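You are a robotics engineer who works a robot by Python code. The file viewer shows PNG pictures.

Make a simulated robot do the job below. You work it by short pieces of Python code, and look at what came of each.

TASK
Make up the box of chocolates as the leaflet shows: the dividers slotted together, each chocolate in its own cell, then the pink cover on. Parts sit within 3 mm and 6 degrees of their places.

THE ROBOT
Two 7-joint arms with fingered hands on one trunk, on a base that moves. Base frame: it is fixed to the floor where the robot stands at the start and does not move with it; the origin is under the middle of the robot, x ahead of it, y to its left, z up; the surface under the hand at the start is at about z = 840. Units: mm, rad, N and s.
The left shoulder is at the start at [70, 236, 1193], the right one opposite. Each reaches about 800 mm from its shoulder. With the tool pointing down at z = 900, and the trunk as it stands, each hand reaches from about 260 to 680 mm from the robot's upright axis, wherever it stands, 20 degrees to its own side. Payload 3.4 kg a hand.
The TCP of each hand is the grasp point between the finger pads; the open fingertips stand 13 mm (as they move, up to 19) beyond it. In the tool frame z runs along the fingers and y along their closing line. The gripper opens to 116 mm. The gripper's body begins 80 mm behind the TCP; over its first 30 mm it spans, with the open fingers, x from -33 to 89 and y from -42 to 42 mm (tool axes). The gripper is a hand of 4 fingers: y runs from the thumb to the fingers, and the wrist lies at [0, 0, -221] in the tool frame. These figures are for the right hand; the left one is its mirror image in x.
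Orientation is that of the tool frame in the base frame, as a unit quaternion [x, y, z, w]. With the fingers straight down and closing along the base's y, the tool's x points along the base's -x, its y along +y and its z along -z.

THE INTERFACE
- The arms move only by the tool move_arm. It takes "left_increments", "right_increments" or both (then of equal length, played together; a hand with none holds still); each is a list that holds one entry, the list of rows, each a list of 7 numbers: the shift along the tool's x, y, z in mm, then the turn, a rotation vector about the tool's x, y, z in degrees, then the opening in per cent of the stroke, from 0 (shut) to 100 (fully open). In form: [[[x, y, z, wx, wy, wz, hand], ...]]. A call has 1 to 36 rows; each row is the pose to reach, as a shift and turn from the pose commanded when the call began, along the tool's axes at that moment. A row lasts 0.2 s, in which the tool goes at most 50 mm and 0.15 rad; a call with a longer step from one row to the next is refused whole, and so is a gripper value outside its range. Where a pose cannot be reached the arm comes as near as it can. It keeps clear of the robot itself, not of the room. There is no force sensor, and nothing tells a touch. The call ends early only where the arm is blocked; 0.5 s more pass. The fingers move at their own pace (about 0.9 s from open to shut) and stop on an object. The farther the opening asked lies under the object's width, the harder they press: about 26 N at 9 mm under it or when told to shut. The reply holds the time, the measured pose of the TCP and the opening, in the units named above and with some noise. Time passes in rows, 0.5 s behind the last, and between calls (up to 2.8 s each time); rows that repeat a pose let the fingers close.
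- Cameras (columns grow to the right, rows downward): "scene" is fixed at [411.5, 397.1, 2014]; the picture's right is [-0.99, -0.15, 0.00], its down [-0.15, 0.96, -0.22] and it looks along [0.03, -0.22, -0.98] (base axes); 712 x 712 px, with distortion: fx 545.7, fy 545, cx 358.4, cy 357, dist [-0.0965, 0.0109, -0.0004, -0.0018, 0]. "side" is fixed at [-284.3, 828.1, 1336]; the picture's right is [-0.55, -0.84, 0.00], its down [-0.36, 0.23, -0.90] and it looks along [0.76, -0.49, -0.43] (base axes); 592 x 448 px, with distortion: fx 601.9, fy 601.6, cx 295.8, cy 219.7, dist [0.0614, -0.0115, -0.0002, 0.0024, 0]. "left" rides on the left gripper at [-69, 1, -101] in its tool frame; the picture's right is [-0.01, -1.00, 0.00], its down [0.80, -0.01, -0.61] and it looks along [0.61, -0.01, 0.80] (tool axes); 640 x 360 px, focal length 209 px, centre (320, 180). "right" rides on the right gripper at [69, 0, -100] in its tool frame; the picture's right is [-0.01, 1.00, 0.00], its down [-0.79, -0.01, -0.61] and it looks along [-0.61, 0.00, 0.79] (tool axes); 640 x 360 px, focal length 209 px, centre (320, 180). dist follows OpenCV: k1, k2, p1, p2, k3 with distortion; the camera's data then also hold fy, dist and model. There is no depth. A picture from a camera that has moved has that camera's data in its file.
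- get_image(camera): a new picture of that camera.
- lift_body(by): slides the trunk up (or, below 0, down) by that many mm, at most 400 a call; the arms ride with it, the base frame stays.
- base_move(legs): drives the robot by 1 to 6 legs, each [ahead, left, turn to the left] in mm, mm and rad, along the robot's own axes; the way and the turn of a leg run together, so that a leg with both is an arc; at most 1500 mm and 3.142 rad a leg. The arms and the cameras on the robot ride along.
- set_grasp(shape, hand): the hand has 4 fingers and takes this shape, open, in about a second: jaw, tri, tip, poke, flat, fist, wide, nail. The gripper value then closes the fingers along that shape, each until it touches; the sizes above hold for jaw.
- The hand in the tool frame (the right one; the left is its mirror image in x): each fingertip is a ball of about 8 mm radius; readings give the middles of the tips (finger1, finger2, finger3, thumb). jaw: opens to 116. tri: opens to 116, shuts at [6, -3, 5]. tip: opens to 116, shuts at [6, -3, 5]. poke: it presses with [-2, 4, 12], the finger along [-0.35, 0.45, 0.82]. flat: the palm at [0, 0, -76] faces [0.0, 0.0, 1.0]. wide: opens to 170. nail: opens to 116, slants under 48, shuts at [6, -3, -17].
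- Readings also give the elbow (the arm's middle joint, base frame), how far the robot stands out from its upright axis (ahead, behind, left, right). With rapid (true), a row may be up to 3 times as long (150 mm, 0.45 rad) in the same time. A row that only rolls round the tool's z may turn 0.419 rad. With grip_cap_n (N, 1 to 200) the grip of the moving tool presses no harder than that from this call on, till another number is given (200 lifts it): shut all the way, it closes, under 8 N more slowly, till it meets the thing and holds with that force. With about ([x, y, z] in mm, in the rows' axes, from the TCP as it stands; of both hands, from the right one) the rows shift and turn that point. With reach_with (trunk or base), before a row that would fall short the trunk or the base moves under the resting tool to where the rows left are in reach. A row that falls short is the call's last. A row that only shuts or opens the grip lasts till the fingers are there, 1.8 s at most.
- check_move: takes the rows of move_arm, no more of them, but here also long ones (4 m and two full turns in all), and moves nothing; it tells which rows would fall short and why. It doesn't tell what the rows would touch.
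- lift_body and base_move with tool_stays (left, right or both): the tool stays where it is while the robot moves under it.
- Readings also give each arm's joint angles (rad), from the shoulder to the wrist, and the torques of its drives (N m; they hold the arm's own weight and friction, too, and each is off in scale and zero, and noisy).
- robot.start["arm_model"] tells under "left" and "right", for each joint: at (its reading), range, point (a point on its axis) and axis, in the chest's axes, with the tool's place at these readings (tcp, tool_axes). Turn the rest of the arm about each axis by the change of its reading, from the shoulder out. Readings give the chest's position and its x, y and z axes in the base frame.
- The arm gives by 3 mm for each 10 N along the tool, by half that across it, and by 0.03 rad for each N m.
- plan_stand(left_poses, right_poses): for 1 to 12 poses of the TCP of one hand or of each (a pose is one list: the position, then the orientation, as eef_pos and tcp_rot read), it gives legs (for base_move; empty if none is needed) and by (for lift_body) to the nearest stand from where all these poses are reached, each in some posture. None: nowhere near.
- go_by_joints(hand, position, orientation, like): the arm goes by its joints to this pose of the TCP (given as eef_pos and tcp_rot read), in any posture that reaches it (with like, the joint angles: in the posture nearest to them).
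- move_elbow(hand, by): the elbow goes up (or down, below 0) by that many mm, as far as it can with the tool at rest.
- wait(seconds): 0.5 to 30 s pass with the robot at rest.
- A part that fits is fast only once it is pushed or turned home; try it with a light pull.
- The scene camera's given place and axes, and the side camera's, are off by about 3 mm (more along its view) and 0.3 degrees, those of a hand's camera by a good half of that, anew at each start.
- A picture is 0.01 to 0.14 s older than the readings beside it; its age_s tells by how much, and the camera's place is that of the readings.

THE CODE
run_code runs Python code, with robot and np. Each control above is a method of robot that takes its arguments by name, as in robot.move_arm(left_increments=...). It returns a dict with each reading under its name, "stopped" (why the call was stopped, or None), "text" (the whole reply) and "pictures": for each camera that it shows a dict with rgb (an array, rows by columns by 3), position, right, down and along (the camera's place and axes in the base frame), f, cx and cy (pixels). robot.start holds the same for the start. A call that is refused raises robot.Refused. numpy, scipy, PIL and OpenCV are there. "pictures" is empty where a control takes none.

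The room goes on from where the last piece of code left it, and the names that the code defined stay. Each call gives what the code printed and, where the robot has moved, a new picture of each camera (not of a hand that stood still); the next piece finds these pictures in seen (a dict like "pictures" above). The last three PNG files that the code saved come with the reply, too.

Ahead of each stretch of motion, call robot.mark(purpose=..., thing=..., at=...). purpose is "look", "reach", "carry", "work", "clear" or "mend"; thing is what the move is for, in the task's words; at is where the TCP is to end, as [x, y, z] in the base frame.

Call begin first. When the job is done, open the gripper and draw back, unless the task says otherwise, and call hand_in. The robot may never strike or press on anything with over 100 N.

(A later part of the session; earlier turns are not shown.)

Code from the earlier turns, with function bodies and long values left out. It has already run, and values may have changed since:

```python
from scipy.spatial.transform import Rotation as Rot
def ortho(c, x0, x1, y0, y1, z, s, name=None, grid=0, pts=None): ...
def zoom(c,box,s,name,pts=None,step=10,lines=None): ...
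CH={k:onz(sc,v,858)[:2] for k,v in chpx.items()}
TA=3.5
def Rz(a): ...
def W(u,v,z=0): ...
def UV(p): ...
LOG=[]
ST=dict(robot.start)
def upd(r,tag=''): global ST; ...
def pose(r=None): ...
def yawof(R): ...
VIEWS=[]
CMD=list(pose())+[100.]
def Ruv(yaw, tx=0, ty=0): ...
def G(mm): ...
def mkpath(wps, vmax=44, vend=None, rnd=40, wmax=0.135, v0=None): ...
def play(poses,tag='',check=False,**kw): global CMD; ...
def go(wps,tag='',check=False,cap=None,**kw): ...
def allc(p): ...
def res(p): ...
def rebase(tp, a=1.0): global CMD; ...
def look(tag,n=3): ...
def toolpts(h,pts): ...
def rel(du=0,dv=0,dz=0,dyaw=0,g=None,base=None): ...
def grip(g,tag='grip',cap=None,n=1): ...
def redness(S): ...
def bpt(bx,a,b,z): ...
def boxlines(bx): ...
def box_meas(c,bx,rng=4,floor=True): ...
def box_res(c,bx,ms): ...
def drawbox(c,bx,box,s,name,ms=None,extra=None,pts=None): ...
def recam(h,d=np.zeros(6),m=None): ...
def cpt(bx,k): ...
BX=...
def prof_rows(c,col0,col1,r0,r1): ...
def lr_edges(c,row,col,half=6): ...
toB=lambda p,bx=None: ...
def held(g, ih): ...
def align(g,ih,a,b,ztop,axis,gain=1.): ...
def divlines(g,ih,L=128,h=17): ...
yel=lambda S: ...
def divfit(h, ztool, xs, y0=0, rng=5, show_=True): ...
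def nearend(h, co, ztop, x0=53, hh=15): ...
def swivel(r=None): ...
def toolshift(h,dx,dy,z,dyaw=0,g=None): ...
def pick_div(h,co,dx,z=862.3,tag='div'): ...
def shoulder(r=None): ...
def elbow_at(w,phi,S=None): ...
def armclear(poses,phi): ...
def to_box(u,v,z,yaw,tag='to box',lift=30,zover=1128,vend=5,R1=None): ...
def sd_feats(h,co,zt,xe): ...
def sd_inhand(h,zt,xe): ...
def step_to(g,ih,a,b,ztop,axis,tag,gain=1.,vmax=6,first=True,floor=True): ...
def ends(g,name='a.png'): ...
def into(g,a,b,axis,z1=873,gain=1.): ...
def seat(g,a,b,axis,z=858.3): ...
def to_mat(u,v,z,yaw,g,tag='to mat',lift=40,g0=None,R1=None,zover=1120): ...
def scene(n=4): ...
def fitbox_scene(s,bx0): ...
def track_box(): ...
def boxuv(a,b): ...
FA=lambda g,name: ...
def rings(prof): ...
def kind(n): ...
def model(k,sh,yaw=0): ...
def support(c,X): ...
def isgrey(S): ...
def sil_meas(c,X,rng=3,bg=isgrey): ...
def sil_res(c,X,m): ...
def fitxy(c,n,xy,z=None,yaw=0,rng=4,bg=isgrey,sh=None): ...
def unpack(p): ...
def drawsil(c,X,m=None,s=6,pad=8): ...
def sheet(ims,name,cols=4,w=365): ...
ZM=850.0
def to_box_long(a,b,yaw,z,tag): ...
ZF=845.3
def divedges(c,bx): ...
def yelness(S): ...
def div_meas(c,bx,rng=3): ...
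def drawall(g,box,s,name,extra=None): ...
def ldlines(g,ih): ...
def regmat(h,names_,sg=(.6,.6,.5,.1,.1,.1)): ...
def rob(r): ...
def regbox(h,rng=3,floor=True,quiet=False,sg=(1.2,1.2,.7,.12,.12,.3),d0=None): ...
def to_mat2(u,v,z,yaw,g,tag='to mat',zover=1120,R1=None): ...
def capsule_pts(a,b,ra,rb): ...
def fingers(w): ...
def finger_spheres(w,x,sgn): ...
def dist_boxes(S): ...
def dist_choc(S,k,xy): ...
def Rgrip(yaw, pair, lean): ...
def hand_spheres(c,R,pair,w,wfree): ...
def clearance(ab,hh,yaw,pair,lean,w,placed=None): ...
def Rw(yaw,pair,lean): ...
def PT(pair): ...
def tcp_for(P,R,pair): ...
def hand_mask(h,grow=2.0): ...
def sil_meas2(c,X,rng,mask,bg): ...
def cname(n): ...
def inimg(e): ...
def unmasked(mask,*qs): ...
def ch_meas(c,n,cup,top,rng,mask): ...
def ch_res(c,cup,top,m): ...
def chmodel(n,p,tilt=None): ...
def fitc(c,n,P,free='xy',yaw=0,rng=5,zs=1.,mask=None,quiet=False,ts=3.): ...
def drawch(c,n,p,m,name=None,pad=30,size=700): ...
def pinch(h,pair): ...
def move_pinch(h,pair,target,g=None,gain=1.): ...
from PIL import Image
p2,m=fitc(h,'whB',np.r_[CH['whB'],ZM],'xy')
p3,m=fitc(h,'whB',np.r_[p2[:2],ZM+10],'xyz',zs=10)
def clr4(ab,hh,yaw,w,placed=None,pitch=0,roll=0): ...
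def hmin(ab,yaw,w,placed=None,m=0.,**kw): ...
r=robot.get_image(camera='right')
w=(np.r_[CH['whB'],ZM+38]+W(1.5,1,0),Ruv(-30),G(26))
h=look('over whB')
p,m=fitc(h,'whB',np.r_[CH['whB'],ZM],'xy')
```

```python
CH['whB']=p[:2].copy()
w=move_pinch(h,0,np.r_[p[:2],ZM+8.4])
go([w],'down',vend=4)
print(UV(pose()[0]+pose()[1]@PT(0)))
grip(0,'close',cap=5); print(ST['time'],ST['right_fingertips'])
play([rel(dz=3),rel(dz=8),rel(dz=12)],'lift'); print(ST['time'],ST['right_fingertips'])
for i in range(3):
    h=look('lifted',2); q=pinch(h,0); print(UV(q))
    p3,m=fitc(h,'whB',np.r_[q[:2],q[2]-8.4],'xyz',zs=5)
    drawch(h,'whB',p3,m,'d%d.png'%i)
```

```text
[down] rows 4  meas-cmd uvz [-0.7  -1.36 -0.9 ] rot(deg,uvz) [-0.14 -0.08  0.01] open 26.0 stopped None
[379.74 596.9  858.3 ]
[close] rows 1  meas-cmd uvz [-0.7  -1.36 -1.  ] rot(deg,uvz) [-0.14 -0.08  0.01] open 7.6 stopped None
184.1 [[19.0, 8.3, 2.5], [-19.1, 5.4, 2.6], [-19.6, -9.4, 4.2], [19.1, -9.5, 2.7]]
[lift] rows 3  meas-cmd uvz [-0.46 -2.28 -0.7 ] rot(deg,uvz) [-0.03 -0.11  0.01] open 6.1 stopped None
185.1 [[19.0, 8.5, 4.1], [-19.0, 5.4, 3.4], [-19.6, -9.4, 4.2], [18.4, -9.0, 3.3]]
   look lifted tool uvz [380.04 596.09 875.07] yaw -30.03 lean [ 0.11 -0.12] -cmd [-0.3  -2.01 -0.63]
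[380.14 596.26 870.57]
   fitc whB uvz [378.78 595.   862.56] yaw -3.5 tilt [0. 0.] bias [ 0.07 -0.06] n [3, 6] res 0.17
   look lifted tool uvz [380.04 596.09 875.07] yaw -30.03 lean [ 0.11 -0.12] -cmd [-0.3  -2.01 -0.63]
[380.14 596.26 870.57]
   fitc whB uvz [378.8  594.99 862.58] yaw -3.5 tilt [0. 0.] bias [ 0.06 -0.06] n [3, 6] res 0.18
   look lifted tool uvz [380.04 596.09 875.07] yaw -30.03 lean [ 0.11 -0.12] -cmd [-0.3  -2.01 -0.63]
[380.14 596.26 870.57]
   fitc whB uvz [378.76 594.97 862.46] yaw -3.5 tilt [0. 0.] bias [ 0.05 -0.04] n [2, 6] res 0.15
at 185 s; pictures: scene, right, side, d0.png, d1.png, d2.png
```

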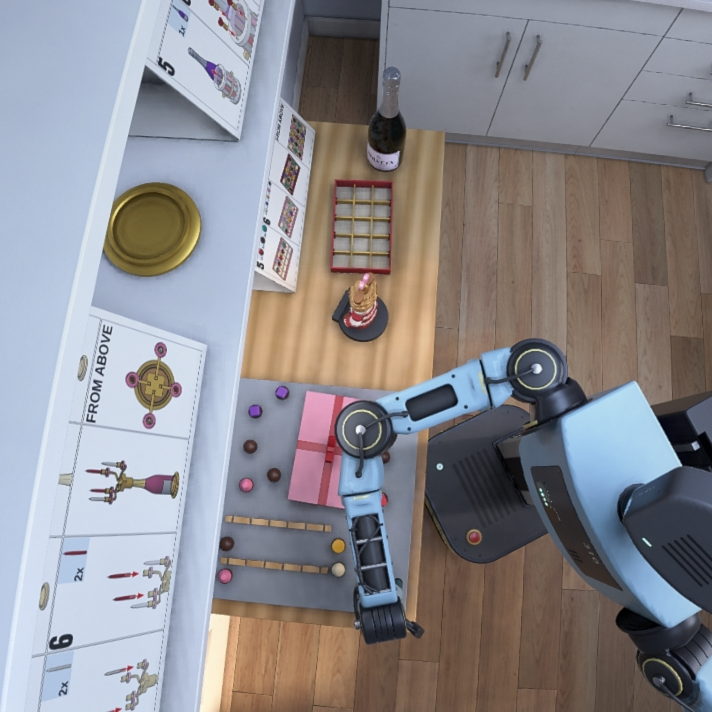

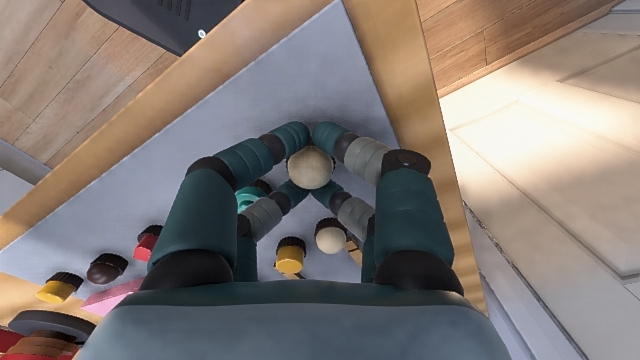

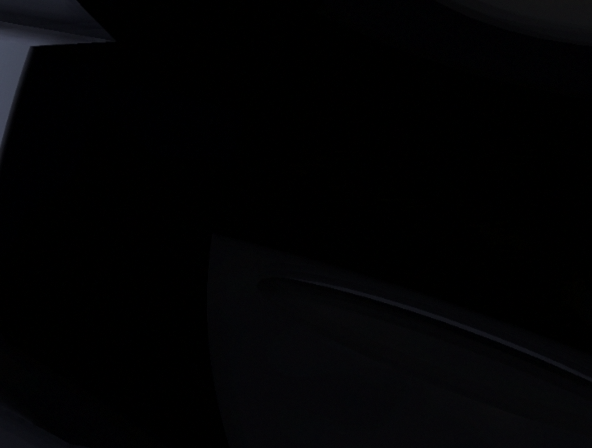

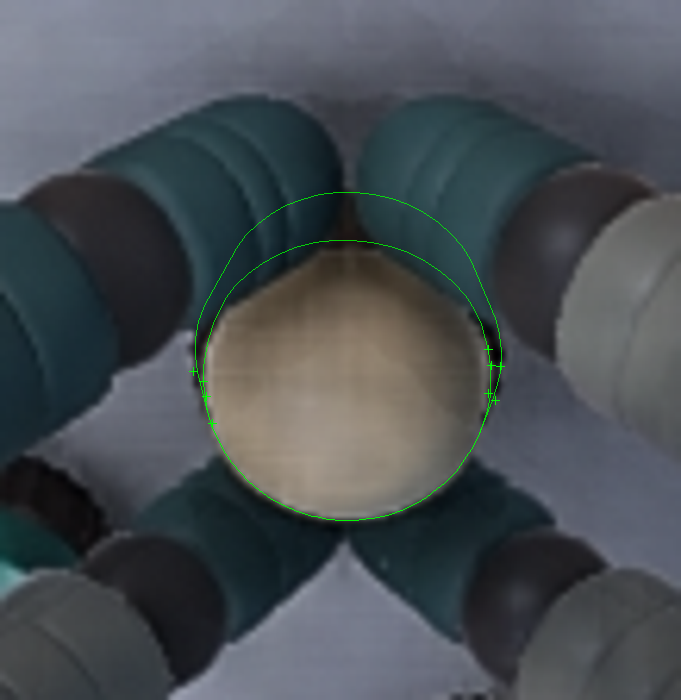

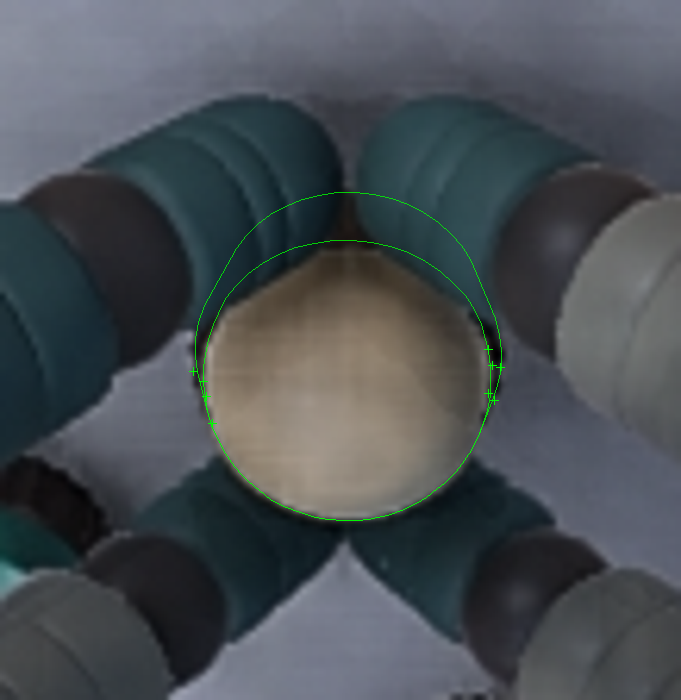

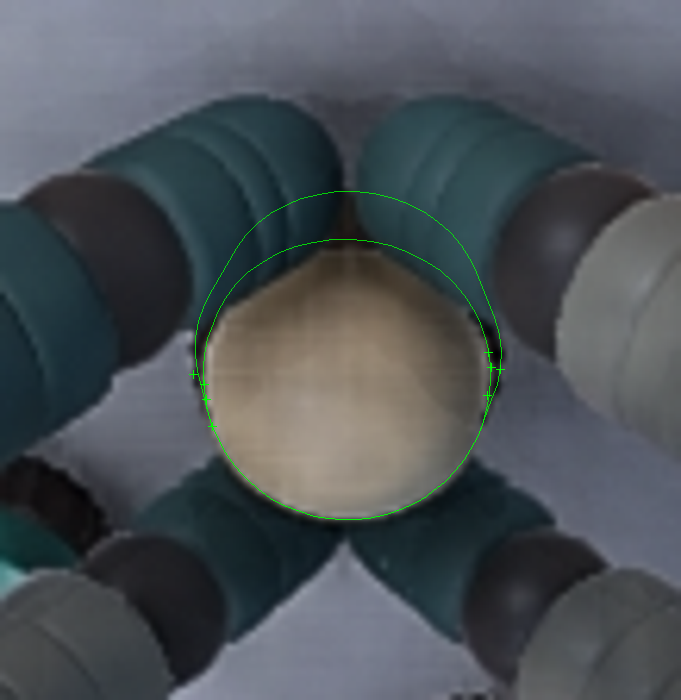

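```python
h0=h
upd(robot.wait(seconds=3),'wait'); print(ST['time'],ST['right_fingertips'])
h=look('waited',3); q=pinch(h,0); print(UV(q))
p3,m=fitc(h,'whB',np.r_[q[:2],q[2]-8.4],'xyz',zs=5)
a=zoom(h0,(260,110,360,210),7,None,step=0); b=zoom(h,(260,110,360,210),7,None,step=0)
im=Image.new('RGB',(1400,700)); im.paste(a,(0,0)); im.paste(b,(700,0)); im.save('d.png')
s=track_box()
```

```text
188.1 [[19.0, 8.5, 4.1], [-19.0, 5.4, 3.4], [-19.6, -9.4, 4.2], [18.4, -9.0, 3.3]]
   look waited tool uvz [380.25 596.03 875.04] yaw -30.03 lean [ 0.1 -0.2] -cmd [-0.09 -2.07 -0.66]
[380.36 596.19 870.54]
   fitc whB uvz [378.9  594.94 862.41] yaw -3.5 tilt [0. 0.] bias [ 0.05 -0.04] n [2, 6] res 0.15
   box by scene [ 474.54 -184.19    2.4 ] was [ 474.58 -184.23    2.41] n 297
at 188 s; pictures: scene, side, d.png
```

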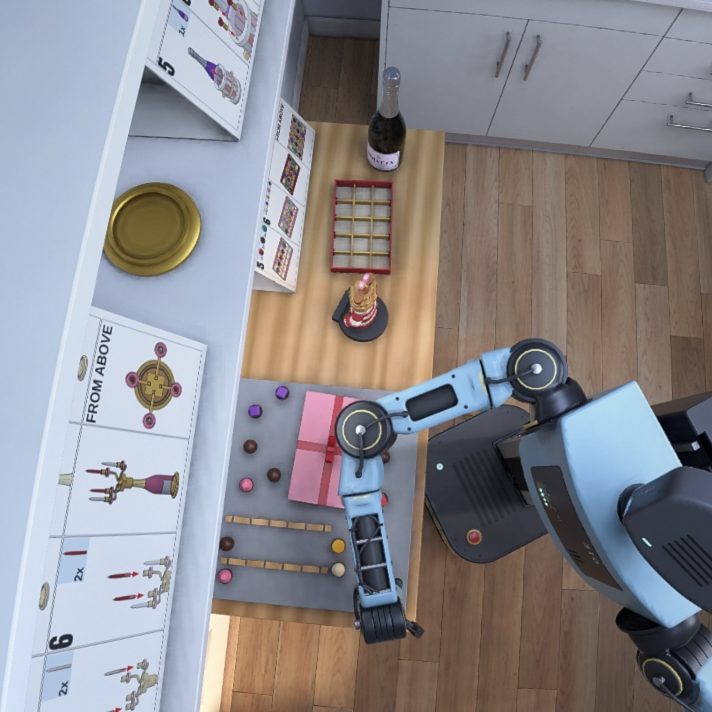

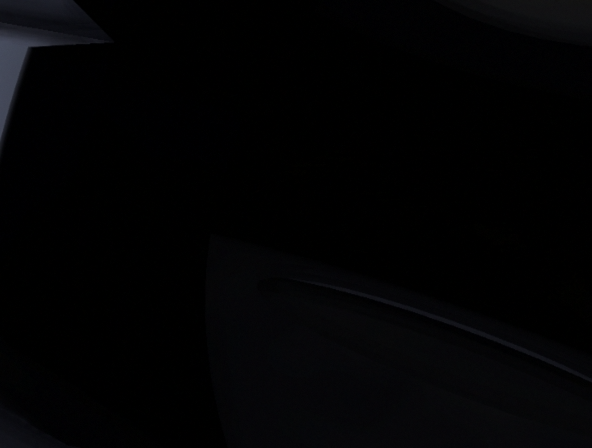

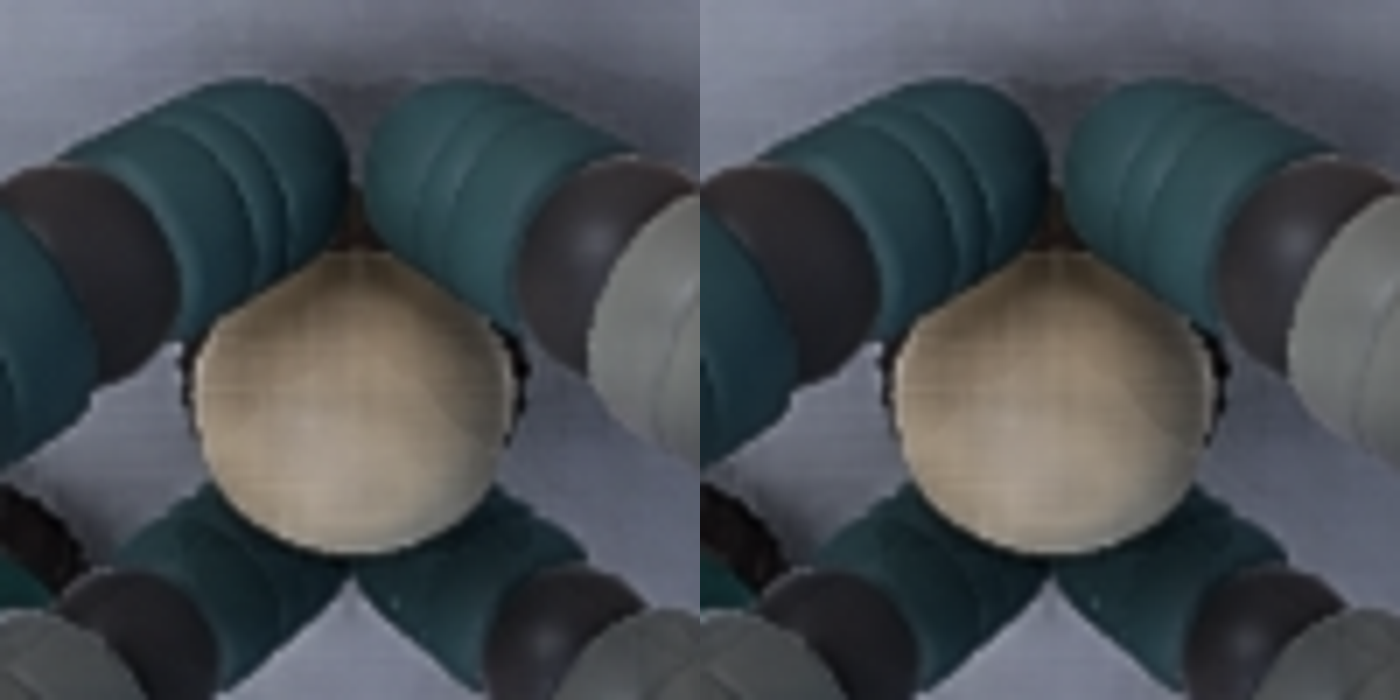

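```python
def cellW(a,b,z): return bpt(BX,a,b,z)
def inhand(h,n,quiet=True,yaw=None):
    q=pinch(h,0); p,m=fitc(h,n,np.r_[q[:2],q[2]-8.4],'xyz',zs=2,quiet=quiet,**({} if yaw is None else {'yaw':yaw}))
    if p is None: return None,m
    pt,R=h['tool']; print('   in hand (tool xyz of cup base)',R.T@(p[:3]-pt)); return p,m
inhand(h,'whB')
c=UV(cellW(43,86,0))
robot.mark(purpose='carry',thing='white chocolate',at=[float(x) for x in cellW(43,86,887)])
to_box(c[0]+.5,c[1]+1,903,BX[2],lift=20)
print(ST['right_fingertips'])
h=look('over FL'); g=regbox(h)
p,m=inhand(g,'whB'); 
if p is not None: print(toB(p[:3]))
```

```text
in hand (tool xyz of cup base) [ 0.54 -1.59 12.71]
   arm-stack axis distance 135, swivel -7
[to box] rows 32  meas-cmd uvz [ 0.4  -0.44 -1.5 ] rot(deg,uvz) [-0.23 -0.23 -0.05] open 5.9 stopped None
[[19.5, 7.3, 4.5], [-19.0, 5.4, 3.4], [-18.9, -9.2, 4.3], [19.6, -8.5, 2.6]]
   look over FL tool uvz [514.67 -96.45 901.75] yaw 2.36 lean [ 0.2 -0.2] -cmd [ 0.26 -0.98 -1.25]
   reg d [-0.93  0.71  0.54 -0.05 -0.05 -0.06] n 110 240 sd [0.28 0.13 0.3 ] | tool in box [ 42.87  86.74 902.29] yaw -0.09 lean [ 0.24 -0.25]
   fitc: too few edges [0, 4]
at 196 s; pictures: scene, right, side
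```

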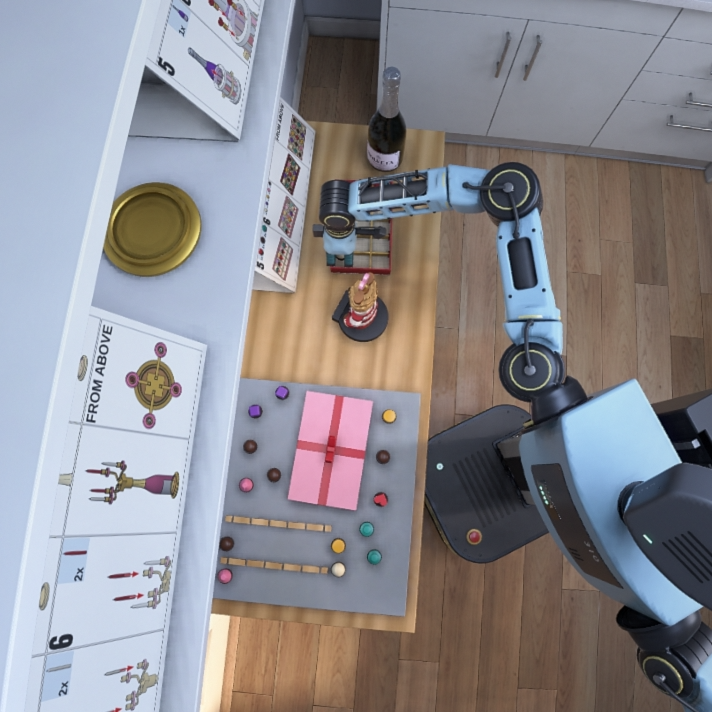

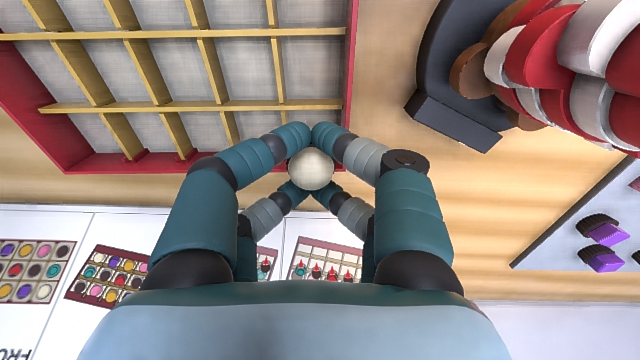

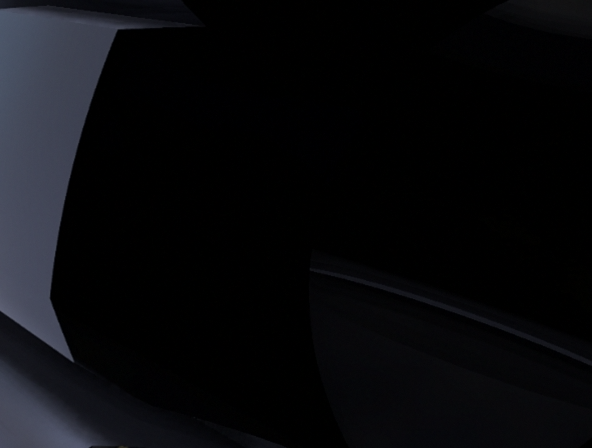

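```python
OFF=np.array([0.4,-1.4,12.7])
def place_to(g,a,b,ht,off=None):
    # ht: height of the tips' centres above the box floor
    off=OFF if off is None else off
    pt,R=g['tool']; c=pt+R@off; t=cellW(a,b,0); tz=np.mean(np.array(ST['right_fingertips'])[:,2])
    d=np.r_[t[:2]-c[:2],ZF+ht+tz-pt[2]]; return (CMD[0]+d,CMD[1],CMD[2])
w=place_to(g,43.2,86.2,36.3)
go([w],'down',vend=3)
h=look('low FL'); g=regbox(h); pt,R=g['tool']; print('choc',toB(pt+R@OFF), ST['right_fingertips'])
```

```text
[down] rows 3  meas-cmd uvz [ 0.23 -0.11 -1.21] rot(deg,uvz) [-0.12 -0.11 -0.05] open 5.9 stopped None
   look low FL tool uvz [515.88 -94.84 885.16] yaw 2.28 lean [ 0.2  -0.19] -cmd [ 0.83 -0.31 -0.85]
   reg d [-1.28  0.7   0.49 -0.07 -0.05 -0.03] n 98 241 sd [0.23 0.1  0.27] | tool in box [ 43.79  88.3  885.66] yaw -0.15 lean [ 0.24 -0.26]
choc [ 43.43  86.85 872.96] [[19.5, 7.3, 4.5], [-19.0, 5.4, 3.4], [-18.9, -9.2, 4.3], [19.6, -8.5, 2.6]]
at 197 s; pictures: scene, right, side
```

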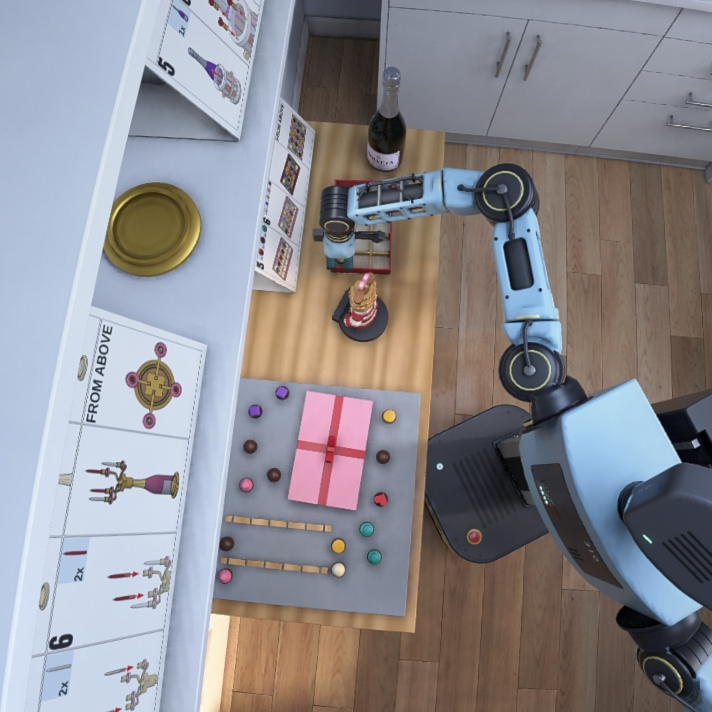

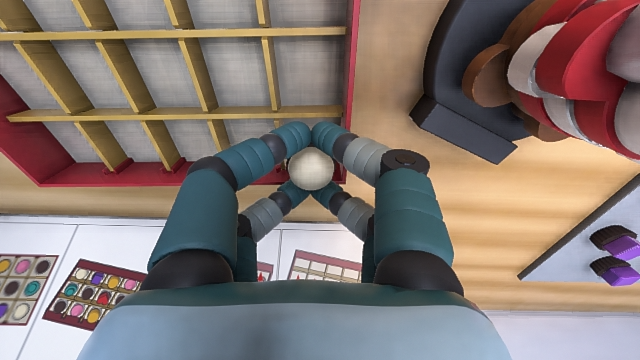

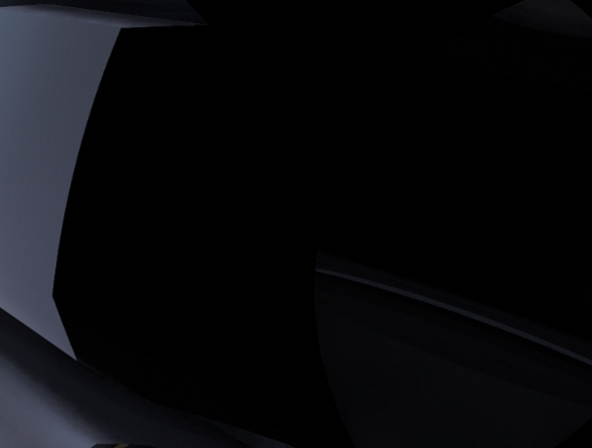

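```python
robot.mark(purpose='clear',thing='white chocolate',at=[float(x) for x in CMD[0]])
grip(G(15),'open'); print(ST['time'],ST['right_fingertips'])
h=look('released'); g=regbox(h)
p,m=fitc(g,'whB',cellW(43,86,ZF),'xy'); 
if p is not None: print(toB(p[:3]))
drawch(g,'whB',p if p is not None else np.r_[cellW(43,86,ZF),np.zeros(5)],m,'d.png',pad=45)
```

```text
[open] rows 1  meas-cmd uvz [ 0.88 -0.95  0.99] rot(deg,uvz) [-0.   -0.34 -0.05] open 14.6 stopped None
198.2 [[18.9, 15.6, 5.5], [-18.8, 16.5, 5.0], [-19.4, -17.3, 4.8], [18.6, -14.7, 5.1]]
   look released tool uvz [515.33 -94.67 887.09] yaw 2.35 lean [ 0.37 -0.08] -cmd [ 0.27 -0.15  1.07]
   reg d [-1.12  0.69 -0.04 -0.05 -0.06 -0.12] n 103 224 sd [0.23 0.11 0.26] | tool in box [ 43.41  88.48 887.04] yaw -0.17 lean [ 0.43 -0.13]
   fitc whB uvz [ 514.58 -101.96  845.3 ] yaw -3.5 tilt [0. 0.] bias [ 0.09 -0.13] n [2, 25] res 0.11
[ 43.44  80.49 845.3 ]
at 198 s; pictures: scene, right, side, d.png
```

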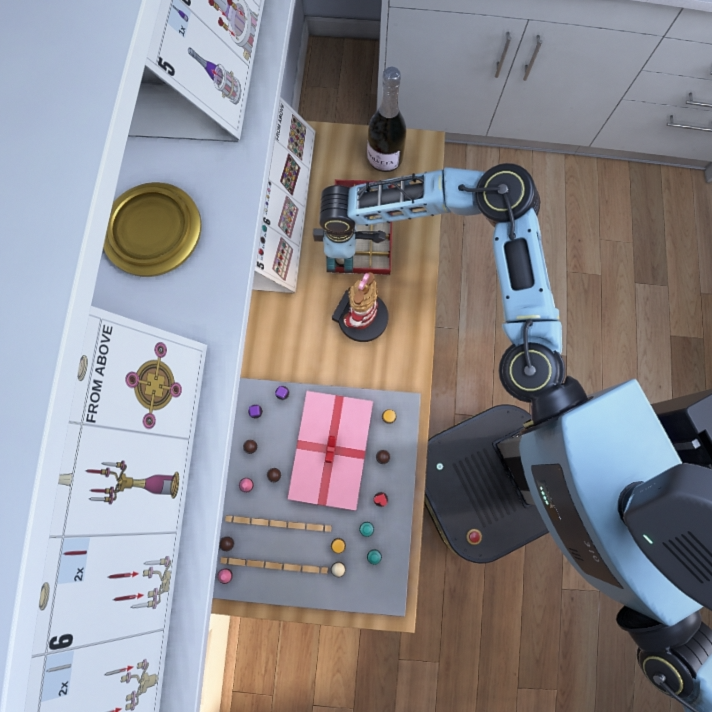

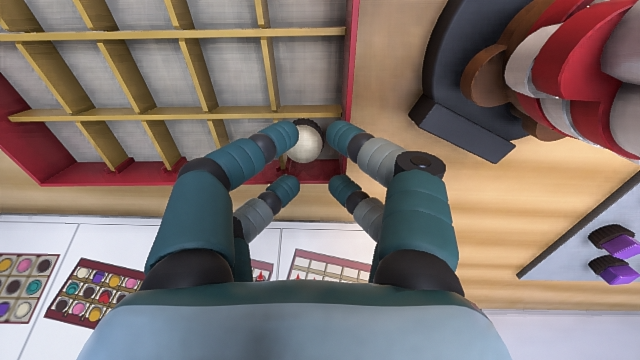

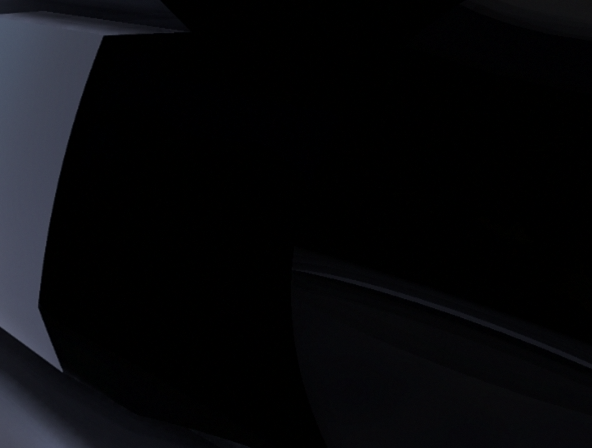

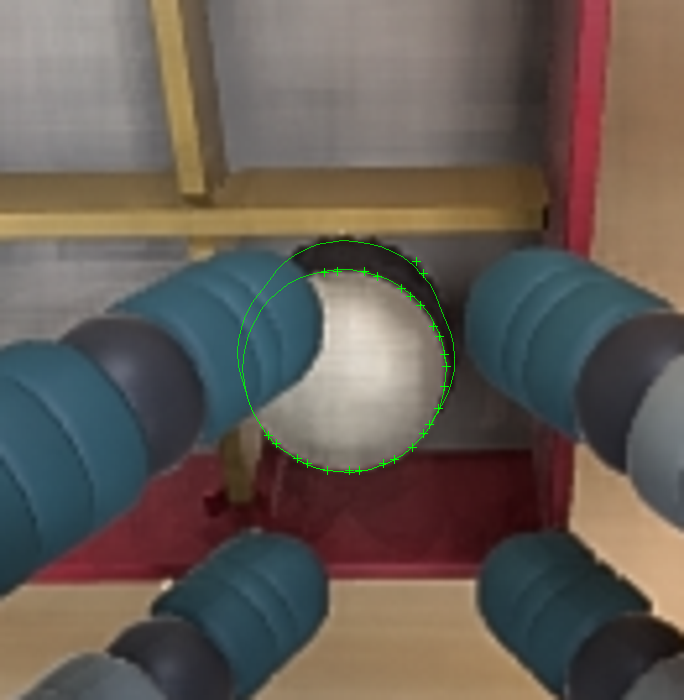

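```python
def tool_to(g,a,b,z,gr=None):
    d=cellW(a,b,z)-g['tool'][0]; return (CMD[0]+d,CMD[1],CMD[2] if gr is None else gr)
g0=g
robot.mark(purpose='mend',thing='white chocolate',at=[float(x) for x in cellW(61.9,100.9,874.3)])
# z error now +1 from the touch on the rim; use free-air offset
wps=[tool_to(g,44,88.5,893,G(20)),tool_to(g,61.9,91,893,G(46)),tool_to(g,61.9,91,876.0,G(46))]
go(wps,'beside',rnd=6,vmax=16,v0=6,vend=4)
h=look('beside'); g=regbox(h); print(ST['right_fingertips'])
pt,R=g['tool']; print([toB(pt+R@t) for t in np.array(ST['right_fingertips'])])
p,m=fitc(g,'whB',cellW(43.4,80.5,ZF),'xy'); print(toB(p[:3]))
drawch(g,'whB',p,m,'d.png',pad=45)
```

```text
[beside] rows 5  meas-cmd uvz [-0.04 -2.21  2.03] rot(deg,uvz) [-0.   -0.34 -0.05] open 44.6 stopped None
   look beside tool uvz [533.6  -92.96 876.57] yaw 2.33 lean [ 0.27 -0.08] -cmd [ 0.17 -1.73  1.6 ]
   reg d [ 0.11  0.75 -0.63 -0.1  -0.1  -0.22] n 105 140 sd [0.22 0.09 0.26] | tool in box [ 62.96  89.43 875.94] yaw -0.29 lean [ 0.37 -0.18]
[[19.4, 30.1, 4.7], [-18.8, 30.2, 5.2], [-18.8, -30.6, 5.1], [19.7, -31.5, 4.9]]
[array([ 43.74, 119.61, 871.01]), array([ 81.94, 119.52, 870.76]), array([ 81.64,  58.72, 871.07]), array([ 43.13,  58.01, 871.02])]
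   fitc whB uvz [ 514.77 -102.08  845.3 ] yaw -3.5 tilt [0. 0.] bias [ 0.32 -0.33] n [18, 32] res 0.18
[ 43.62  80.36 845.3 ]
at 200 s; pictures: scene, right, side, d.png
```

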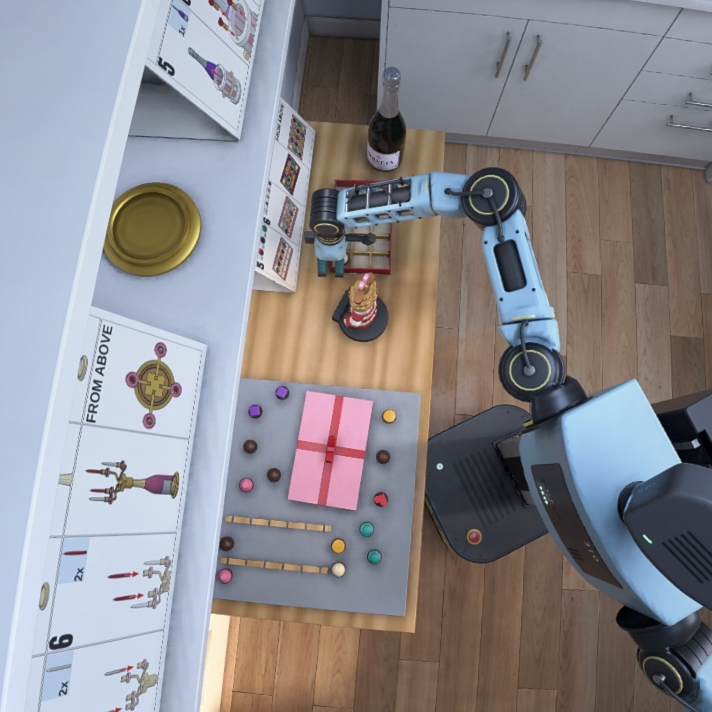

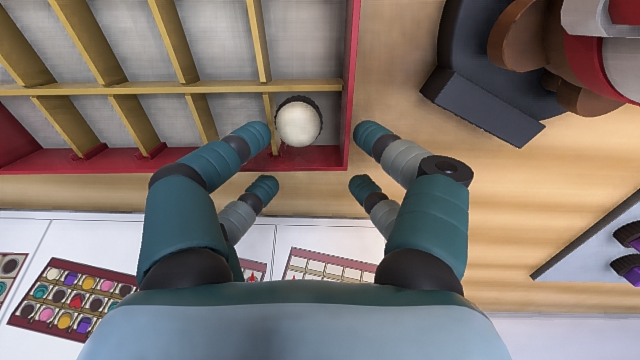

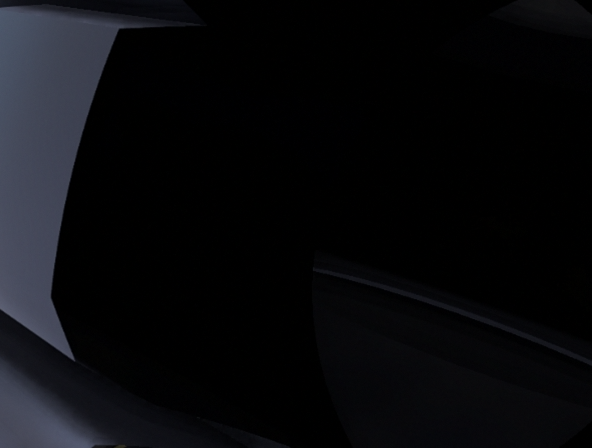

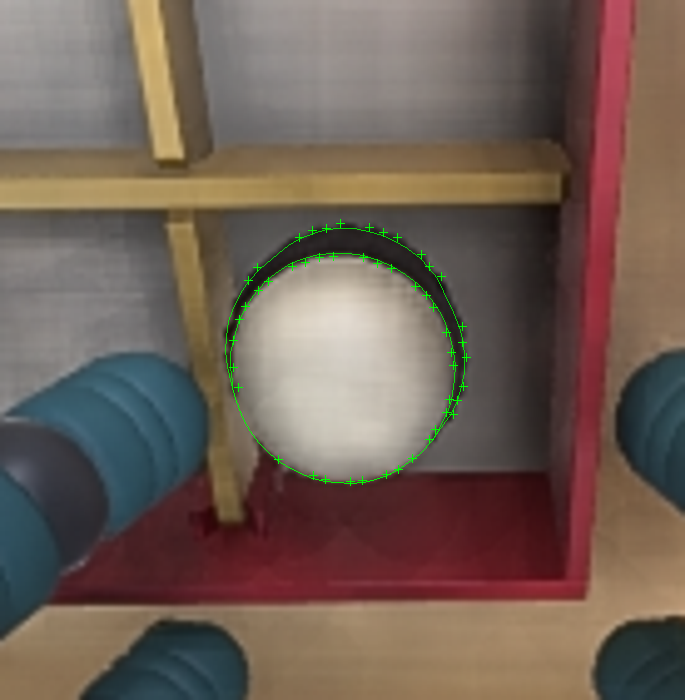

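```python
def relB(da=0,db=0,dz=0,g=None):
    return (CMD[0]+Rz(TA+BX[2])@np.array([da,db,dz]),CMD[1],CMD[2] if g is None else g)
play([relB(.3,3.5,-1),relB(.4,6.5,-1.2),relB(.4,9,-1.2),relB(.4,11,-1.2)],'nudge')
h=look('nudged'); g=regbox(h)
pt,R=g['tool']; print([toB(pt+R@t) for t in np.array(ST['right_fingertips'])])
p,m=fitc(g,'whB',cellW(43.4,85,ZF),'xy'); print(toB(p[:3]))
drawch(g,'whB',p,m,'d.png',pad=45)
```

```text
[nudge] rows 4  meas-cmd uvz [ 0.48 -0.92  0.13] rot(deg,uvz) [-0.12 -0.34 -0.05] open 44.9 stopped None
   look nudged tool uvz [534.06 -81.09 874.05] yaw 2.34 lean [ 0.26 -0.23] -cmd [ 0.7  -0.86  0.28]
   reg d [-0.51  0.47 -0.05 -0.11 -0.1  -0.23] n 95 133 sd [0.24 0.09 0.29] | tool in box [ 63.29 101.02 874.  ] yaw -0.29 lean [ 0.35 -0.35]
[array([ 44.07, 131.19, 868.99]), array([ 82.27, 131.09, 868.72]), array([ 81.96,  70.29, 869.2 ]), array([ 43.46,  69.59, 869.18])]
   fitc whB uvz [514.19 -96.43 845.3 ] yaw -3.5 tilt [0. 0.] bias [ 0.27 -0.36] n [16, 28] res 0.23
[ 43.29  86.03 845.3 ]
at 201 s; pictures: scene, right, side, d.png
```

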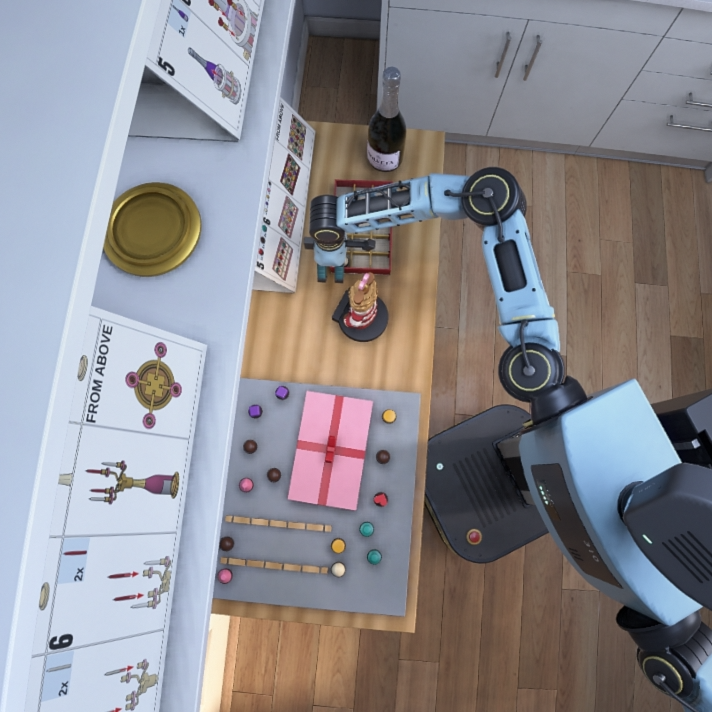

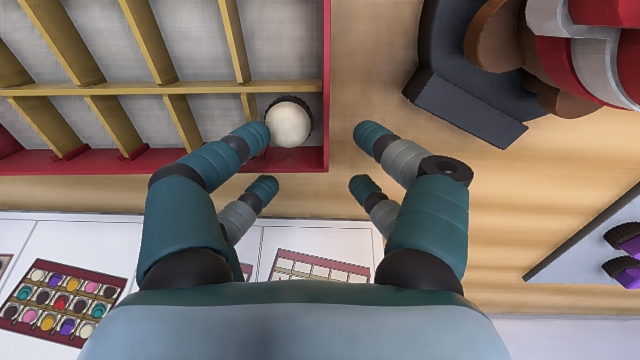

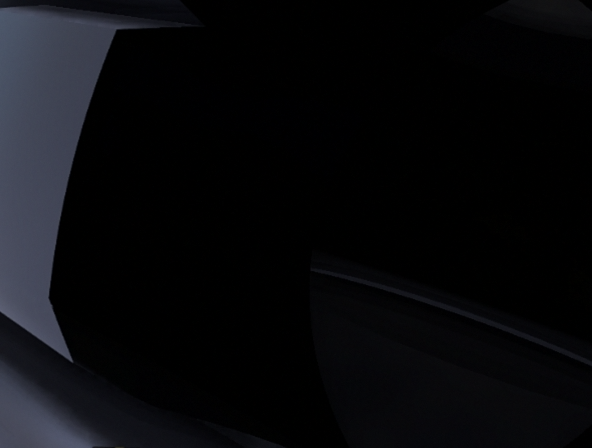

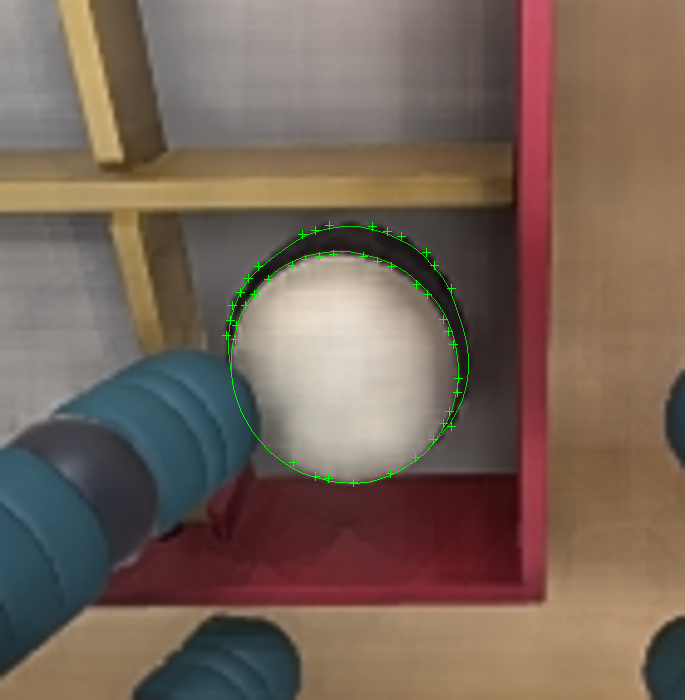

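```python
PLACED={'whB':(43.3,86.0)}
s=scene(12)
S_MAT=s
ims=[]
for n in ['purA','purB','heart']:
    x,y=CH[n]
    im=ortho(s,x-28,x+28,y-28,y+28,ZM+25,10,None,grid=0); ims.append(im)
im=Image.new('RGB',(560*3,560))
for i,a in enumerate(ims): im.paste(a,(560*i,0))
im.save('d.png')
print({n:UV(np.r_[CH[n],0])[:2].round(1) for n in CH})
print([ (i,v['tag']) for i,v in enumerate(VIEWS)])
```

```text
{'purA': array([614.7, 211.1]), 'purB': array([667.1, 256.6]), 'yelA': array([382.3, 242.3]), 'brA': array([388.9, 328.4]), 'brB': array([668.8, 331.8]), 'brC': array([612. , 385.4]), 'pinkA': array([667.6, 411.2]), 'brD': array([693.6, 534.7]), 'pinkB': array([689.5, 598.4]), 'yelB': array([465.7, 517. ]), 'whA': array([461.6, 564.2]), 'whB': array([378.7, 597.1]), 'tealA': array([410.9, 479.5]), 'heart': array([386.7, 415.5]), 'tealB': array([391.1, 533.5])}
[(0, 'stand'), (1, 's1 hover'), (2, 's1 low'), (3, 's1 at grip'), (4, 's1 closed'), (5, 's1 lifted'), (6, 'box hover 1'), (7, 'over wall'), (8, 'over ribs'), (9, 'into ribs'), (10, 'seated'), (11, 'pressed'), (12, 'pulled'), (13, 'after s1'), (14, 's2 hover'), (15, 'div closed'), (16, 'slot3 hover'), (17, 'over wall'), (18, 'over ribs'), (19, 'into slots'), (20, 'seated'), (21, 's3 hover'), (22, 'div closed'), (23, 'slot2 hover'), (24, 'over wall'), (25, 'over ribs'), (26, 'into slots'), (27, 'seated'), (28, 'opened'), (29, 's4 hover'), (30, 'div closed'), (31, 'slot1 hover'), (32, 'over wall'), (33, 'over ribs'), (34, 'into slots'), (35, 'seated'), (36, 'L1 hover'), (37, 'L1 before close'), (38, 'L1 closed'), (39, 'L1 box hover'), (40, 'over wall'), (41, 'over notches'), (42, 'into slots'), (43, 'seated'), (44, 'L2 hover'), (45, 'L2 closed'), (46, 'L2 box hover'), (47, 'over wall'), (48, 'over notches'), (49, 'into slots'),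 (50, 'seated'), (51, 'tip open'), (52, 'whB high'), (53, 'whB hover'), (54, 'whB at grip'), (55, 'whB closed'), (56, 'whB lifted'), (57, 'whB at grip2'), (58, 'whB closed2'), (59, 'whB lifted2'), (60, 'retry'), (61, 'low'), (62, 'closed'), (63, 'lifted'), (64, 'over whB'), (65, 'lifted'), (66, 'lifted'), (67, 'lifted'), (68, 'waited'), (69, 'over FL'), (70, 'low FL'), (71, 'released'), (72, 'beside'), (73, 'nudged')]
at 201 s; pictures: d.png
```

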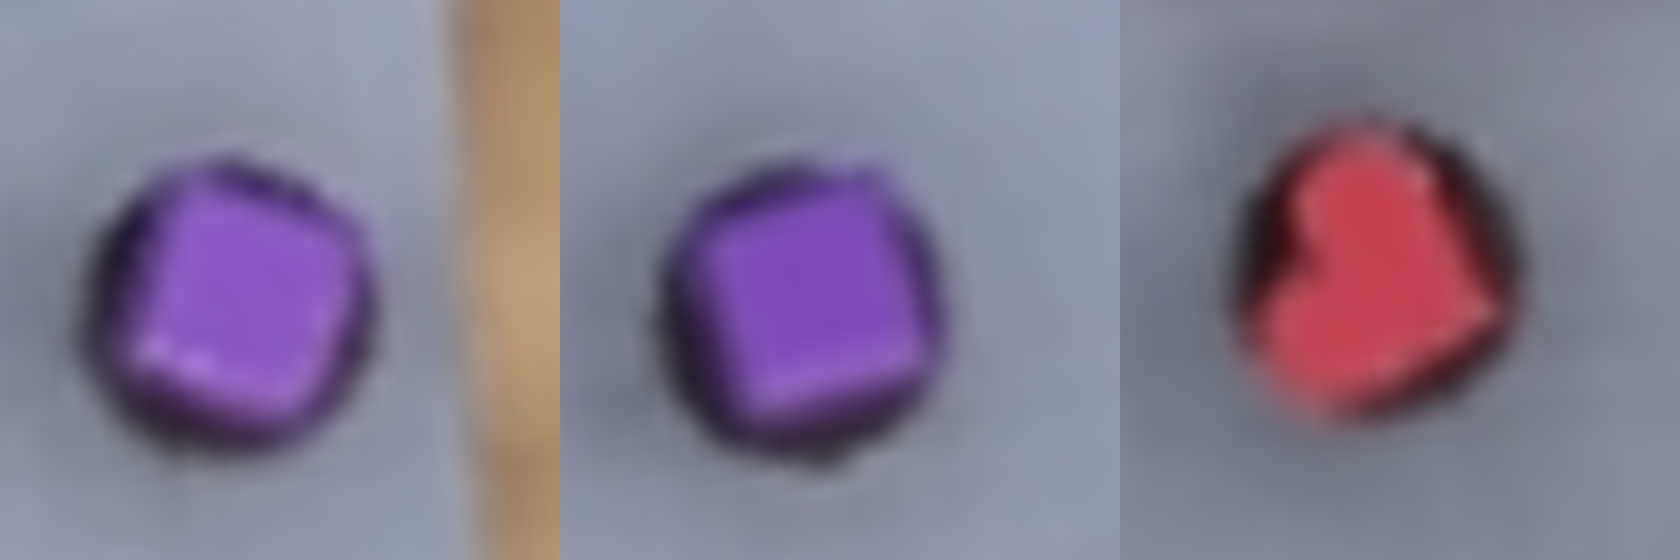

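```python
print('swivel now',swivel(),'elbow',UV(ST['right_elbow']),'shoulder',UV(shoulder()))
for n in CH:
    if n in PLACED: continue
    P=np.r_[CH[n],ZM+13]; w=P+[0,0,221]
    print(n,UV(P)[:2].round(),'reach %.0f'%np.linalg.norm(w-shoulder()),[ (ph,round(armclear([(P,Ruv(0),0)],ph))) for ph in (-30,-20,-10,0,10,20,30)])
for t,r in LOG:
    if t in ('to mat','to box','upright','down','hover'): 
        try: print(t,round(r['time']),UV(np.array(r['right_eef_pos'])).round(),'swivel %.0f'%swivel(r),'chest z',r['chest position'][2])
        except Exception as e: pass
```

```text
swivel now 25.476357158014103 elbow [ 254.56  -70.67 1223.2 ] shoulder [ 180.12  189.56 1192.22]
purA [615. 211.] reach 448 [(-30, 61), (-20, 55), (-10, 62), (0, 78), (10, 99), (20, 121), (30, 143)]
purB [667. 257.] reach 503 [(-30, 83), (-20, 78), (-10, 85), (0, 100), (10, 120), (20, 142), (30, 164)]
yelA [382. 242.] reach 235 [(-30, 161), (-20, 148), (-10, 139), (0, 138), (10, 144), (20, 156), (30, 172)]
brA [389. 328.] reach 273 [(-30, 115), (-20, 92), (-10, 87), (0, 105), (10, 136), (20, 171), (30, 205)]
brB [669. 332.] reach 520 [(-30, 123), (-20, 119), (-10, 123), (0, 134), (10, 150), (20, 170), (30, 191)]
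brC [612. 385.] reach 486 [(-30, 126), (-20, 119), (-10, 123), (0, 137), (10, 157), (20, 182), (30, 209)]
pinkA [668. 411.] reach 546 [(-30, 189), (-20, 187), (-10, 189), (0, 195), (10, 205), (20, 218), (30, 232)]
brD [694. 535.] reach 628 [(-30, 307), (-20, 307), (-10, 307), (0, 307), (10, 307), (20, 307), (30, 307)]
pinkB [689. 598.] reach 662 [(-30, 319), (-20, 319), (-10, 319), (0, 319), (10, 319), (20, 319), (30, 319)]
yelB [466. 517.] reach 448 [(-30, 194), (-20, 189), (-10, 194), (0, 208), (10, 228), (20, 251), (30, 275)]
whA [462. 564.] reach 481 [(-30, 239), (-20, 236), (-10, 240), (0, 249), (10, 263), (20, 279), (30, 296)]
tealA [411. 480.] reach 386 [(-30, 157), (-20, 150), (-10, 157), (0, 177), (10, 205), (20, 236), (30, 267)]
heart [387. 415.] reach 325 [(-30, 108), (-20, 94), (-10, 102), (0, 129), (10, 166), (20, 206), (30, 245)]
tealB [391. 533.] reach 418 [(-30, 209), (-20, 205), (-10, 212), (0, 227), (10, 248), (20, 271), (30, 293)]
down 10 [498. 517. 866.] swivel 2 chest z 1190.3
to mat 38 [535. 516. 889.] swivel -11 chest z 1192.2
down 39 [538. 520. 862.] swivel -11 chest z 1192.3
to box 47 [ 465. -210.  905.] swivel 22 chest z 1191.7
to mat 61 [572. 516. 890.] swivel -12 chest z 1195.0
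down 63 [577. 518. 862.] swivel -12 chest z 1195.0
to box 71 [ 461. -165.  904.] swivel 24 chest z 1193.7
to mat 84 [612. 516. 887.] swivel -11 chest z 1194.6
down 86 [613. 517. 863.] swivel -10 chest z 1194.6
to box 94 [ 459. -122.  901.] swivel 24 chest z 1194.2
to mat 108 [341. 490. 890.] swivel -10 chest z 1194.5
down 110 [341. 466. 862.] swivel -10 chest z 1194.5
to box 118 [ 494. -164.  903.] swivel 25 chest z 1193.0
to mat 132 [510. 629. 888.] swivel -10 chest z 1195.0
down 133 [533. 624. 865.] swivel -12 chest z 1195.0
to box 143 [ 453. -162.  902.] swivel 21 chest z 1192.5
to mat 158 [370. 603. 935.] swivel -6 chest z 1196.7
hover 161 [360. 609. 907.] swivel -20 chest z 1193.3
down 162 [360. 611. 888.] swivel -20 chest z 1193.3
upright 182 [380. 597. 888.] swivel -7 chest z 1191.6
down 183 [380. 597. 863.] swivel -6 chest z 1191.6
to box 196 [515. -96. 901.] swivel 23 chest z 1192.4
down 197 [515. -95. 885.] swivel 25 chest z 1192.4
at 201 s; pictures: none, as the robot has not moved
```

```python
def boxpts(x,y,z,n=4):
    return np.array([[a,b,c] for a in np.linspace(*x,n) for b in np.linspace(*y,n) for c in np.linspace(*z,n)])
def hand_pts(w,load=None):
    P=[boxpts((-30,30),(-w/2-18,w/2+18),(-10,15)),boxpts((-33,33),(-max(w/2+42,50),max(w/2+42,50)),(-80,-30)),boxpts((-45,45),(-48,48),(-125,-80)),boxpts((33,95),(-25,25),(-125,-80)),boxpts((-65,65),(-60,60),(-280,-125))]
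    if load is not None: P.append(load)
    return np.vstack(P)
def d_cyl(Q,c,r,zt): return np.hypot(np.maximum(np.hypot(Q[:,0]-c[0],Q[:,1]-c[1])-r,0),np.maximum(Q[:,2]-zt,0)).min()
def path_clear(poses,load=None):
    out=dict(stack=999,bottle=999,shelf=999,leaf=999)
    prev=CMD
    for p,R,g_ in poses:
        for f in (.5,1):
            pp=prev[0]+(p-prev[0])*f
            Q=(pp+hand_pts(g_*1.16,load)@R.T)@Rz(-TA).T
            out['stack']=min(out['stack'],d_cyl(Q,(456,28),52,875),d_cyl(Q,(456,28),42,990),d_cyl(Q,(456,28),30,1085))
            out['bottle']=min(out['bottle'],d_cyl(Q,(436,-381),45,1050),d_cyl(Q,(436,-381),22,1165))
            out['shelf']=min(out['shelf'],np.hypot(np.maximum(565-Q[:,0],0),np.maximum(1395-Q[:,2],0)).min())
            m=Q[:,1]<15
            if m.any():
                s_=np.clip((Q[m,0]-613)*np.sin(np.radians(29.5))+(Q[m,2]-843)*np.cos(np.radians(29.5)),0,190)
                out['leaf']=min(out['leaf'],np.hypot(Q[m,0]-613-s_*np.sin(np.radians(29.5)),Q[m,2]-843-s_*np.cos(np.radians(29.5))).min())
        prev=(p,R,g_)
    return {k:round(float(v)) for k,v in out.items()}
def sw_pred(p): return np.interp(UV(p)[1],[-150,520],[22,-12])
def arm_clear(poses,dphi=-5): return min(armclear([q],sw_pred(q[0])+dphi) for q in poses)
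def arch(P1,yaw1,g1,lift=30,drop=35,first=None,g0=None,load=None,need=24,vend=5,v0=6,R1=None,vmax=44):
    p0=UV(CMD[0]); p1=UV(P1); y0=yawof(CMD[1]); y0=yaw1+((y0-yaw1+180)%360-180) if abs(y0-yaw1)>200 else y0
    f=lambda a:Ruv(y0+(yaw1-y0)*a); g0=CMD[2] if g0 is None else g0; sg=np.sign(p1[1]-p0[1]); best=None; Re=f(1) if R1 is None else R1
    for zt in range(990,1150,10):
      for du in (0,20,40,60):
        for half in (70,100,125):
            wps=([first] if first else [])+[((first[0] if first else CMD[0])+[0,0,lift+15],CMD[1],g0)]
            for v in (28-sg*half,28+sg*half):
                a=np.clip((v-p0[1])/(p1[1]-p0[1]),0,1); wps.append((W(p0[0]+(p1[0]-p0[0])*a+du,p0[1]+(p1[1]-p0[1])*a,zt),f(np.clip(a*1.1+.1,0,1)),g1))
            wps+=[(P1+[0,0,drop],Re,g1),(P1,Re,g1)]
            L=sum(np.linalg.norm(a[0]-b[0]) for a,b in zip([CMD]+wps,wps))
            if best and L>=best[0]: continue
            P_=mkpath(wps,rnd=70,v0=v0,vend=vend,vmax=vmax); c=path_clear(P_,load)
            if c['stack']>=need and c['bottle']>=25 and c['shelf']>=20 and c['leaf']>=15 and len(P_)<=36 and arm_clear(P_)>95: best=(L,P_,zt,du,half,c)
    print('   arch L %.0f rows %d zt %d du %d half %d'%(best[0],len(best[1]),*best[2:5]),best[5],'arm %.0f'%arm_clear(best[1]))
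    return best[1]
yaw=-22.5
P1=tcp_for(W(613.5,213.5,ZM+75),Ruv(yaw),1)
import time; t0=time.time()
P_=arch(P1,yaw,G(30),first=relB(0,-2,3),g0=G(46)); print(time.time()-t0)
for q in P_: print(UV(q[0]).round(),round(yawof(q[1])),round(q[2]))
```

```text
Traceback (most recent call last):
  File "code91", line 46, in <module>
    P_=arch(P1,yaw,G(30),first=relB(0,-2,3),g0=G(46)); print(time.time()-t0)
  File "code91", line 41, in arch
    print('   arch L %.0f rows %d zt %d du %d half %d'%(best[0],len(best[1]),*best[2:5]),best[5],'arm %.0f'%arm_clear(best[1]))
                                                        ~~~~^^^
TypeError: 'NoneType' object is not subscriptable
at 201 s; pictures: none, as the robot has not moved
```

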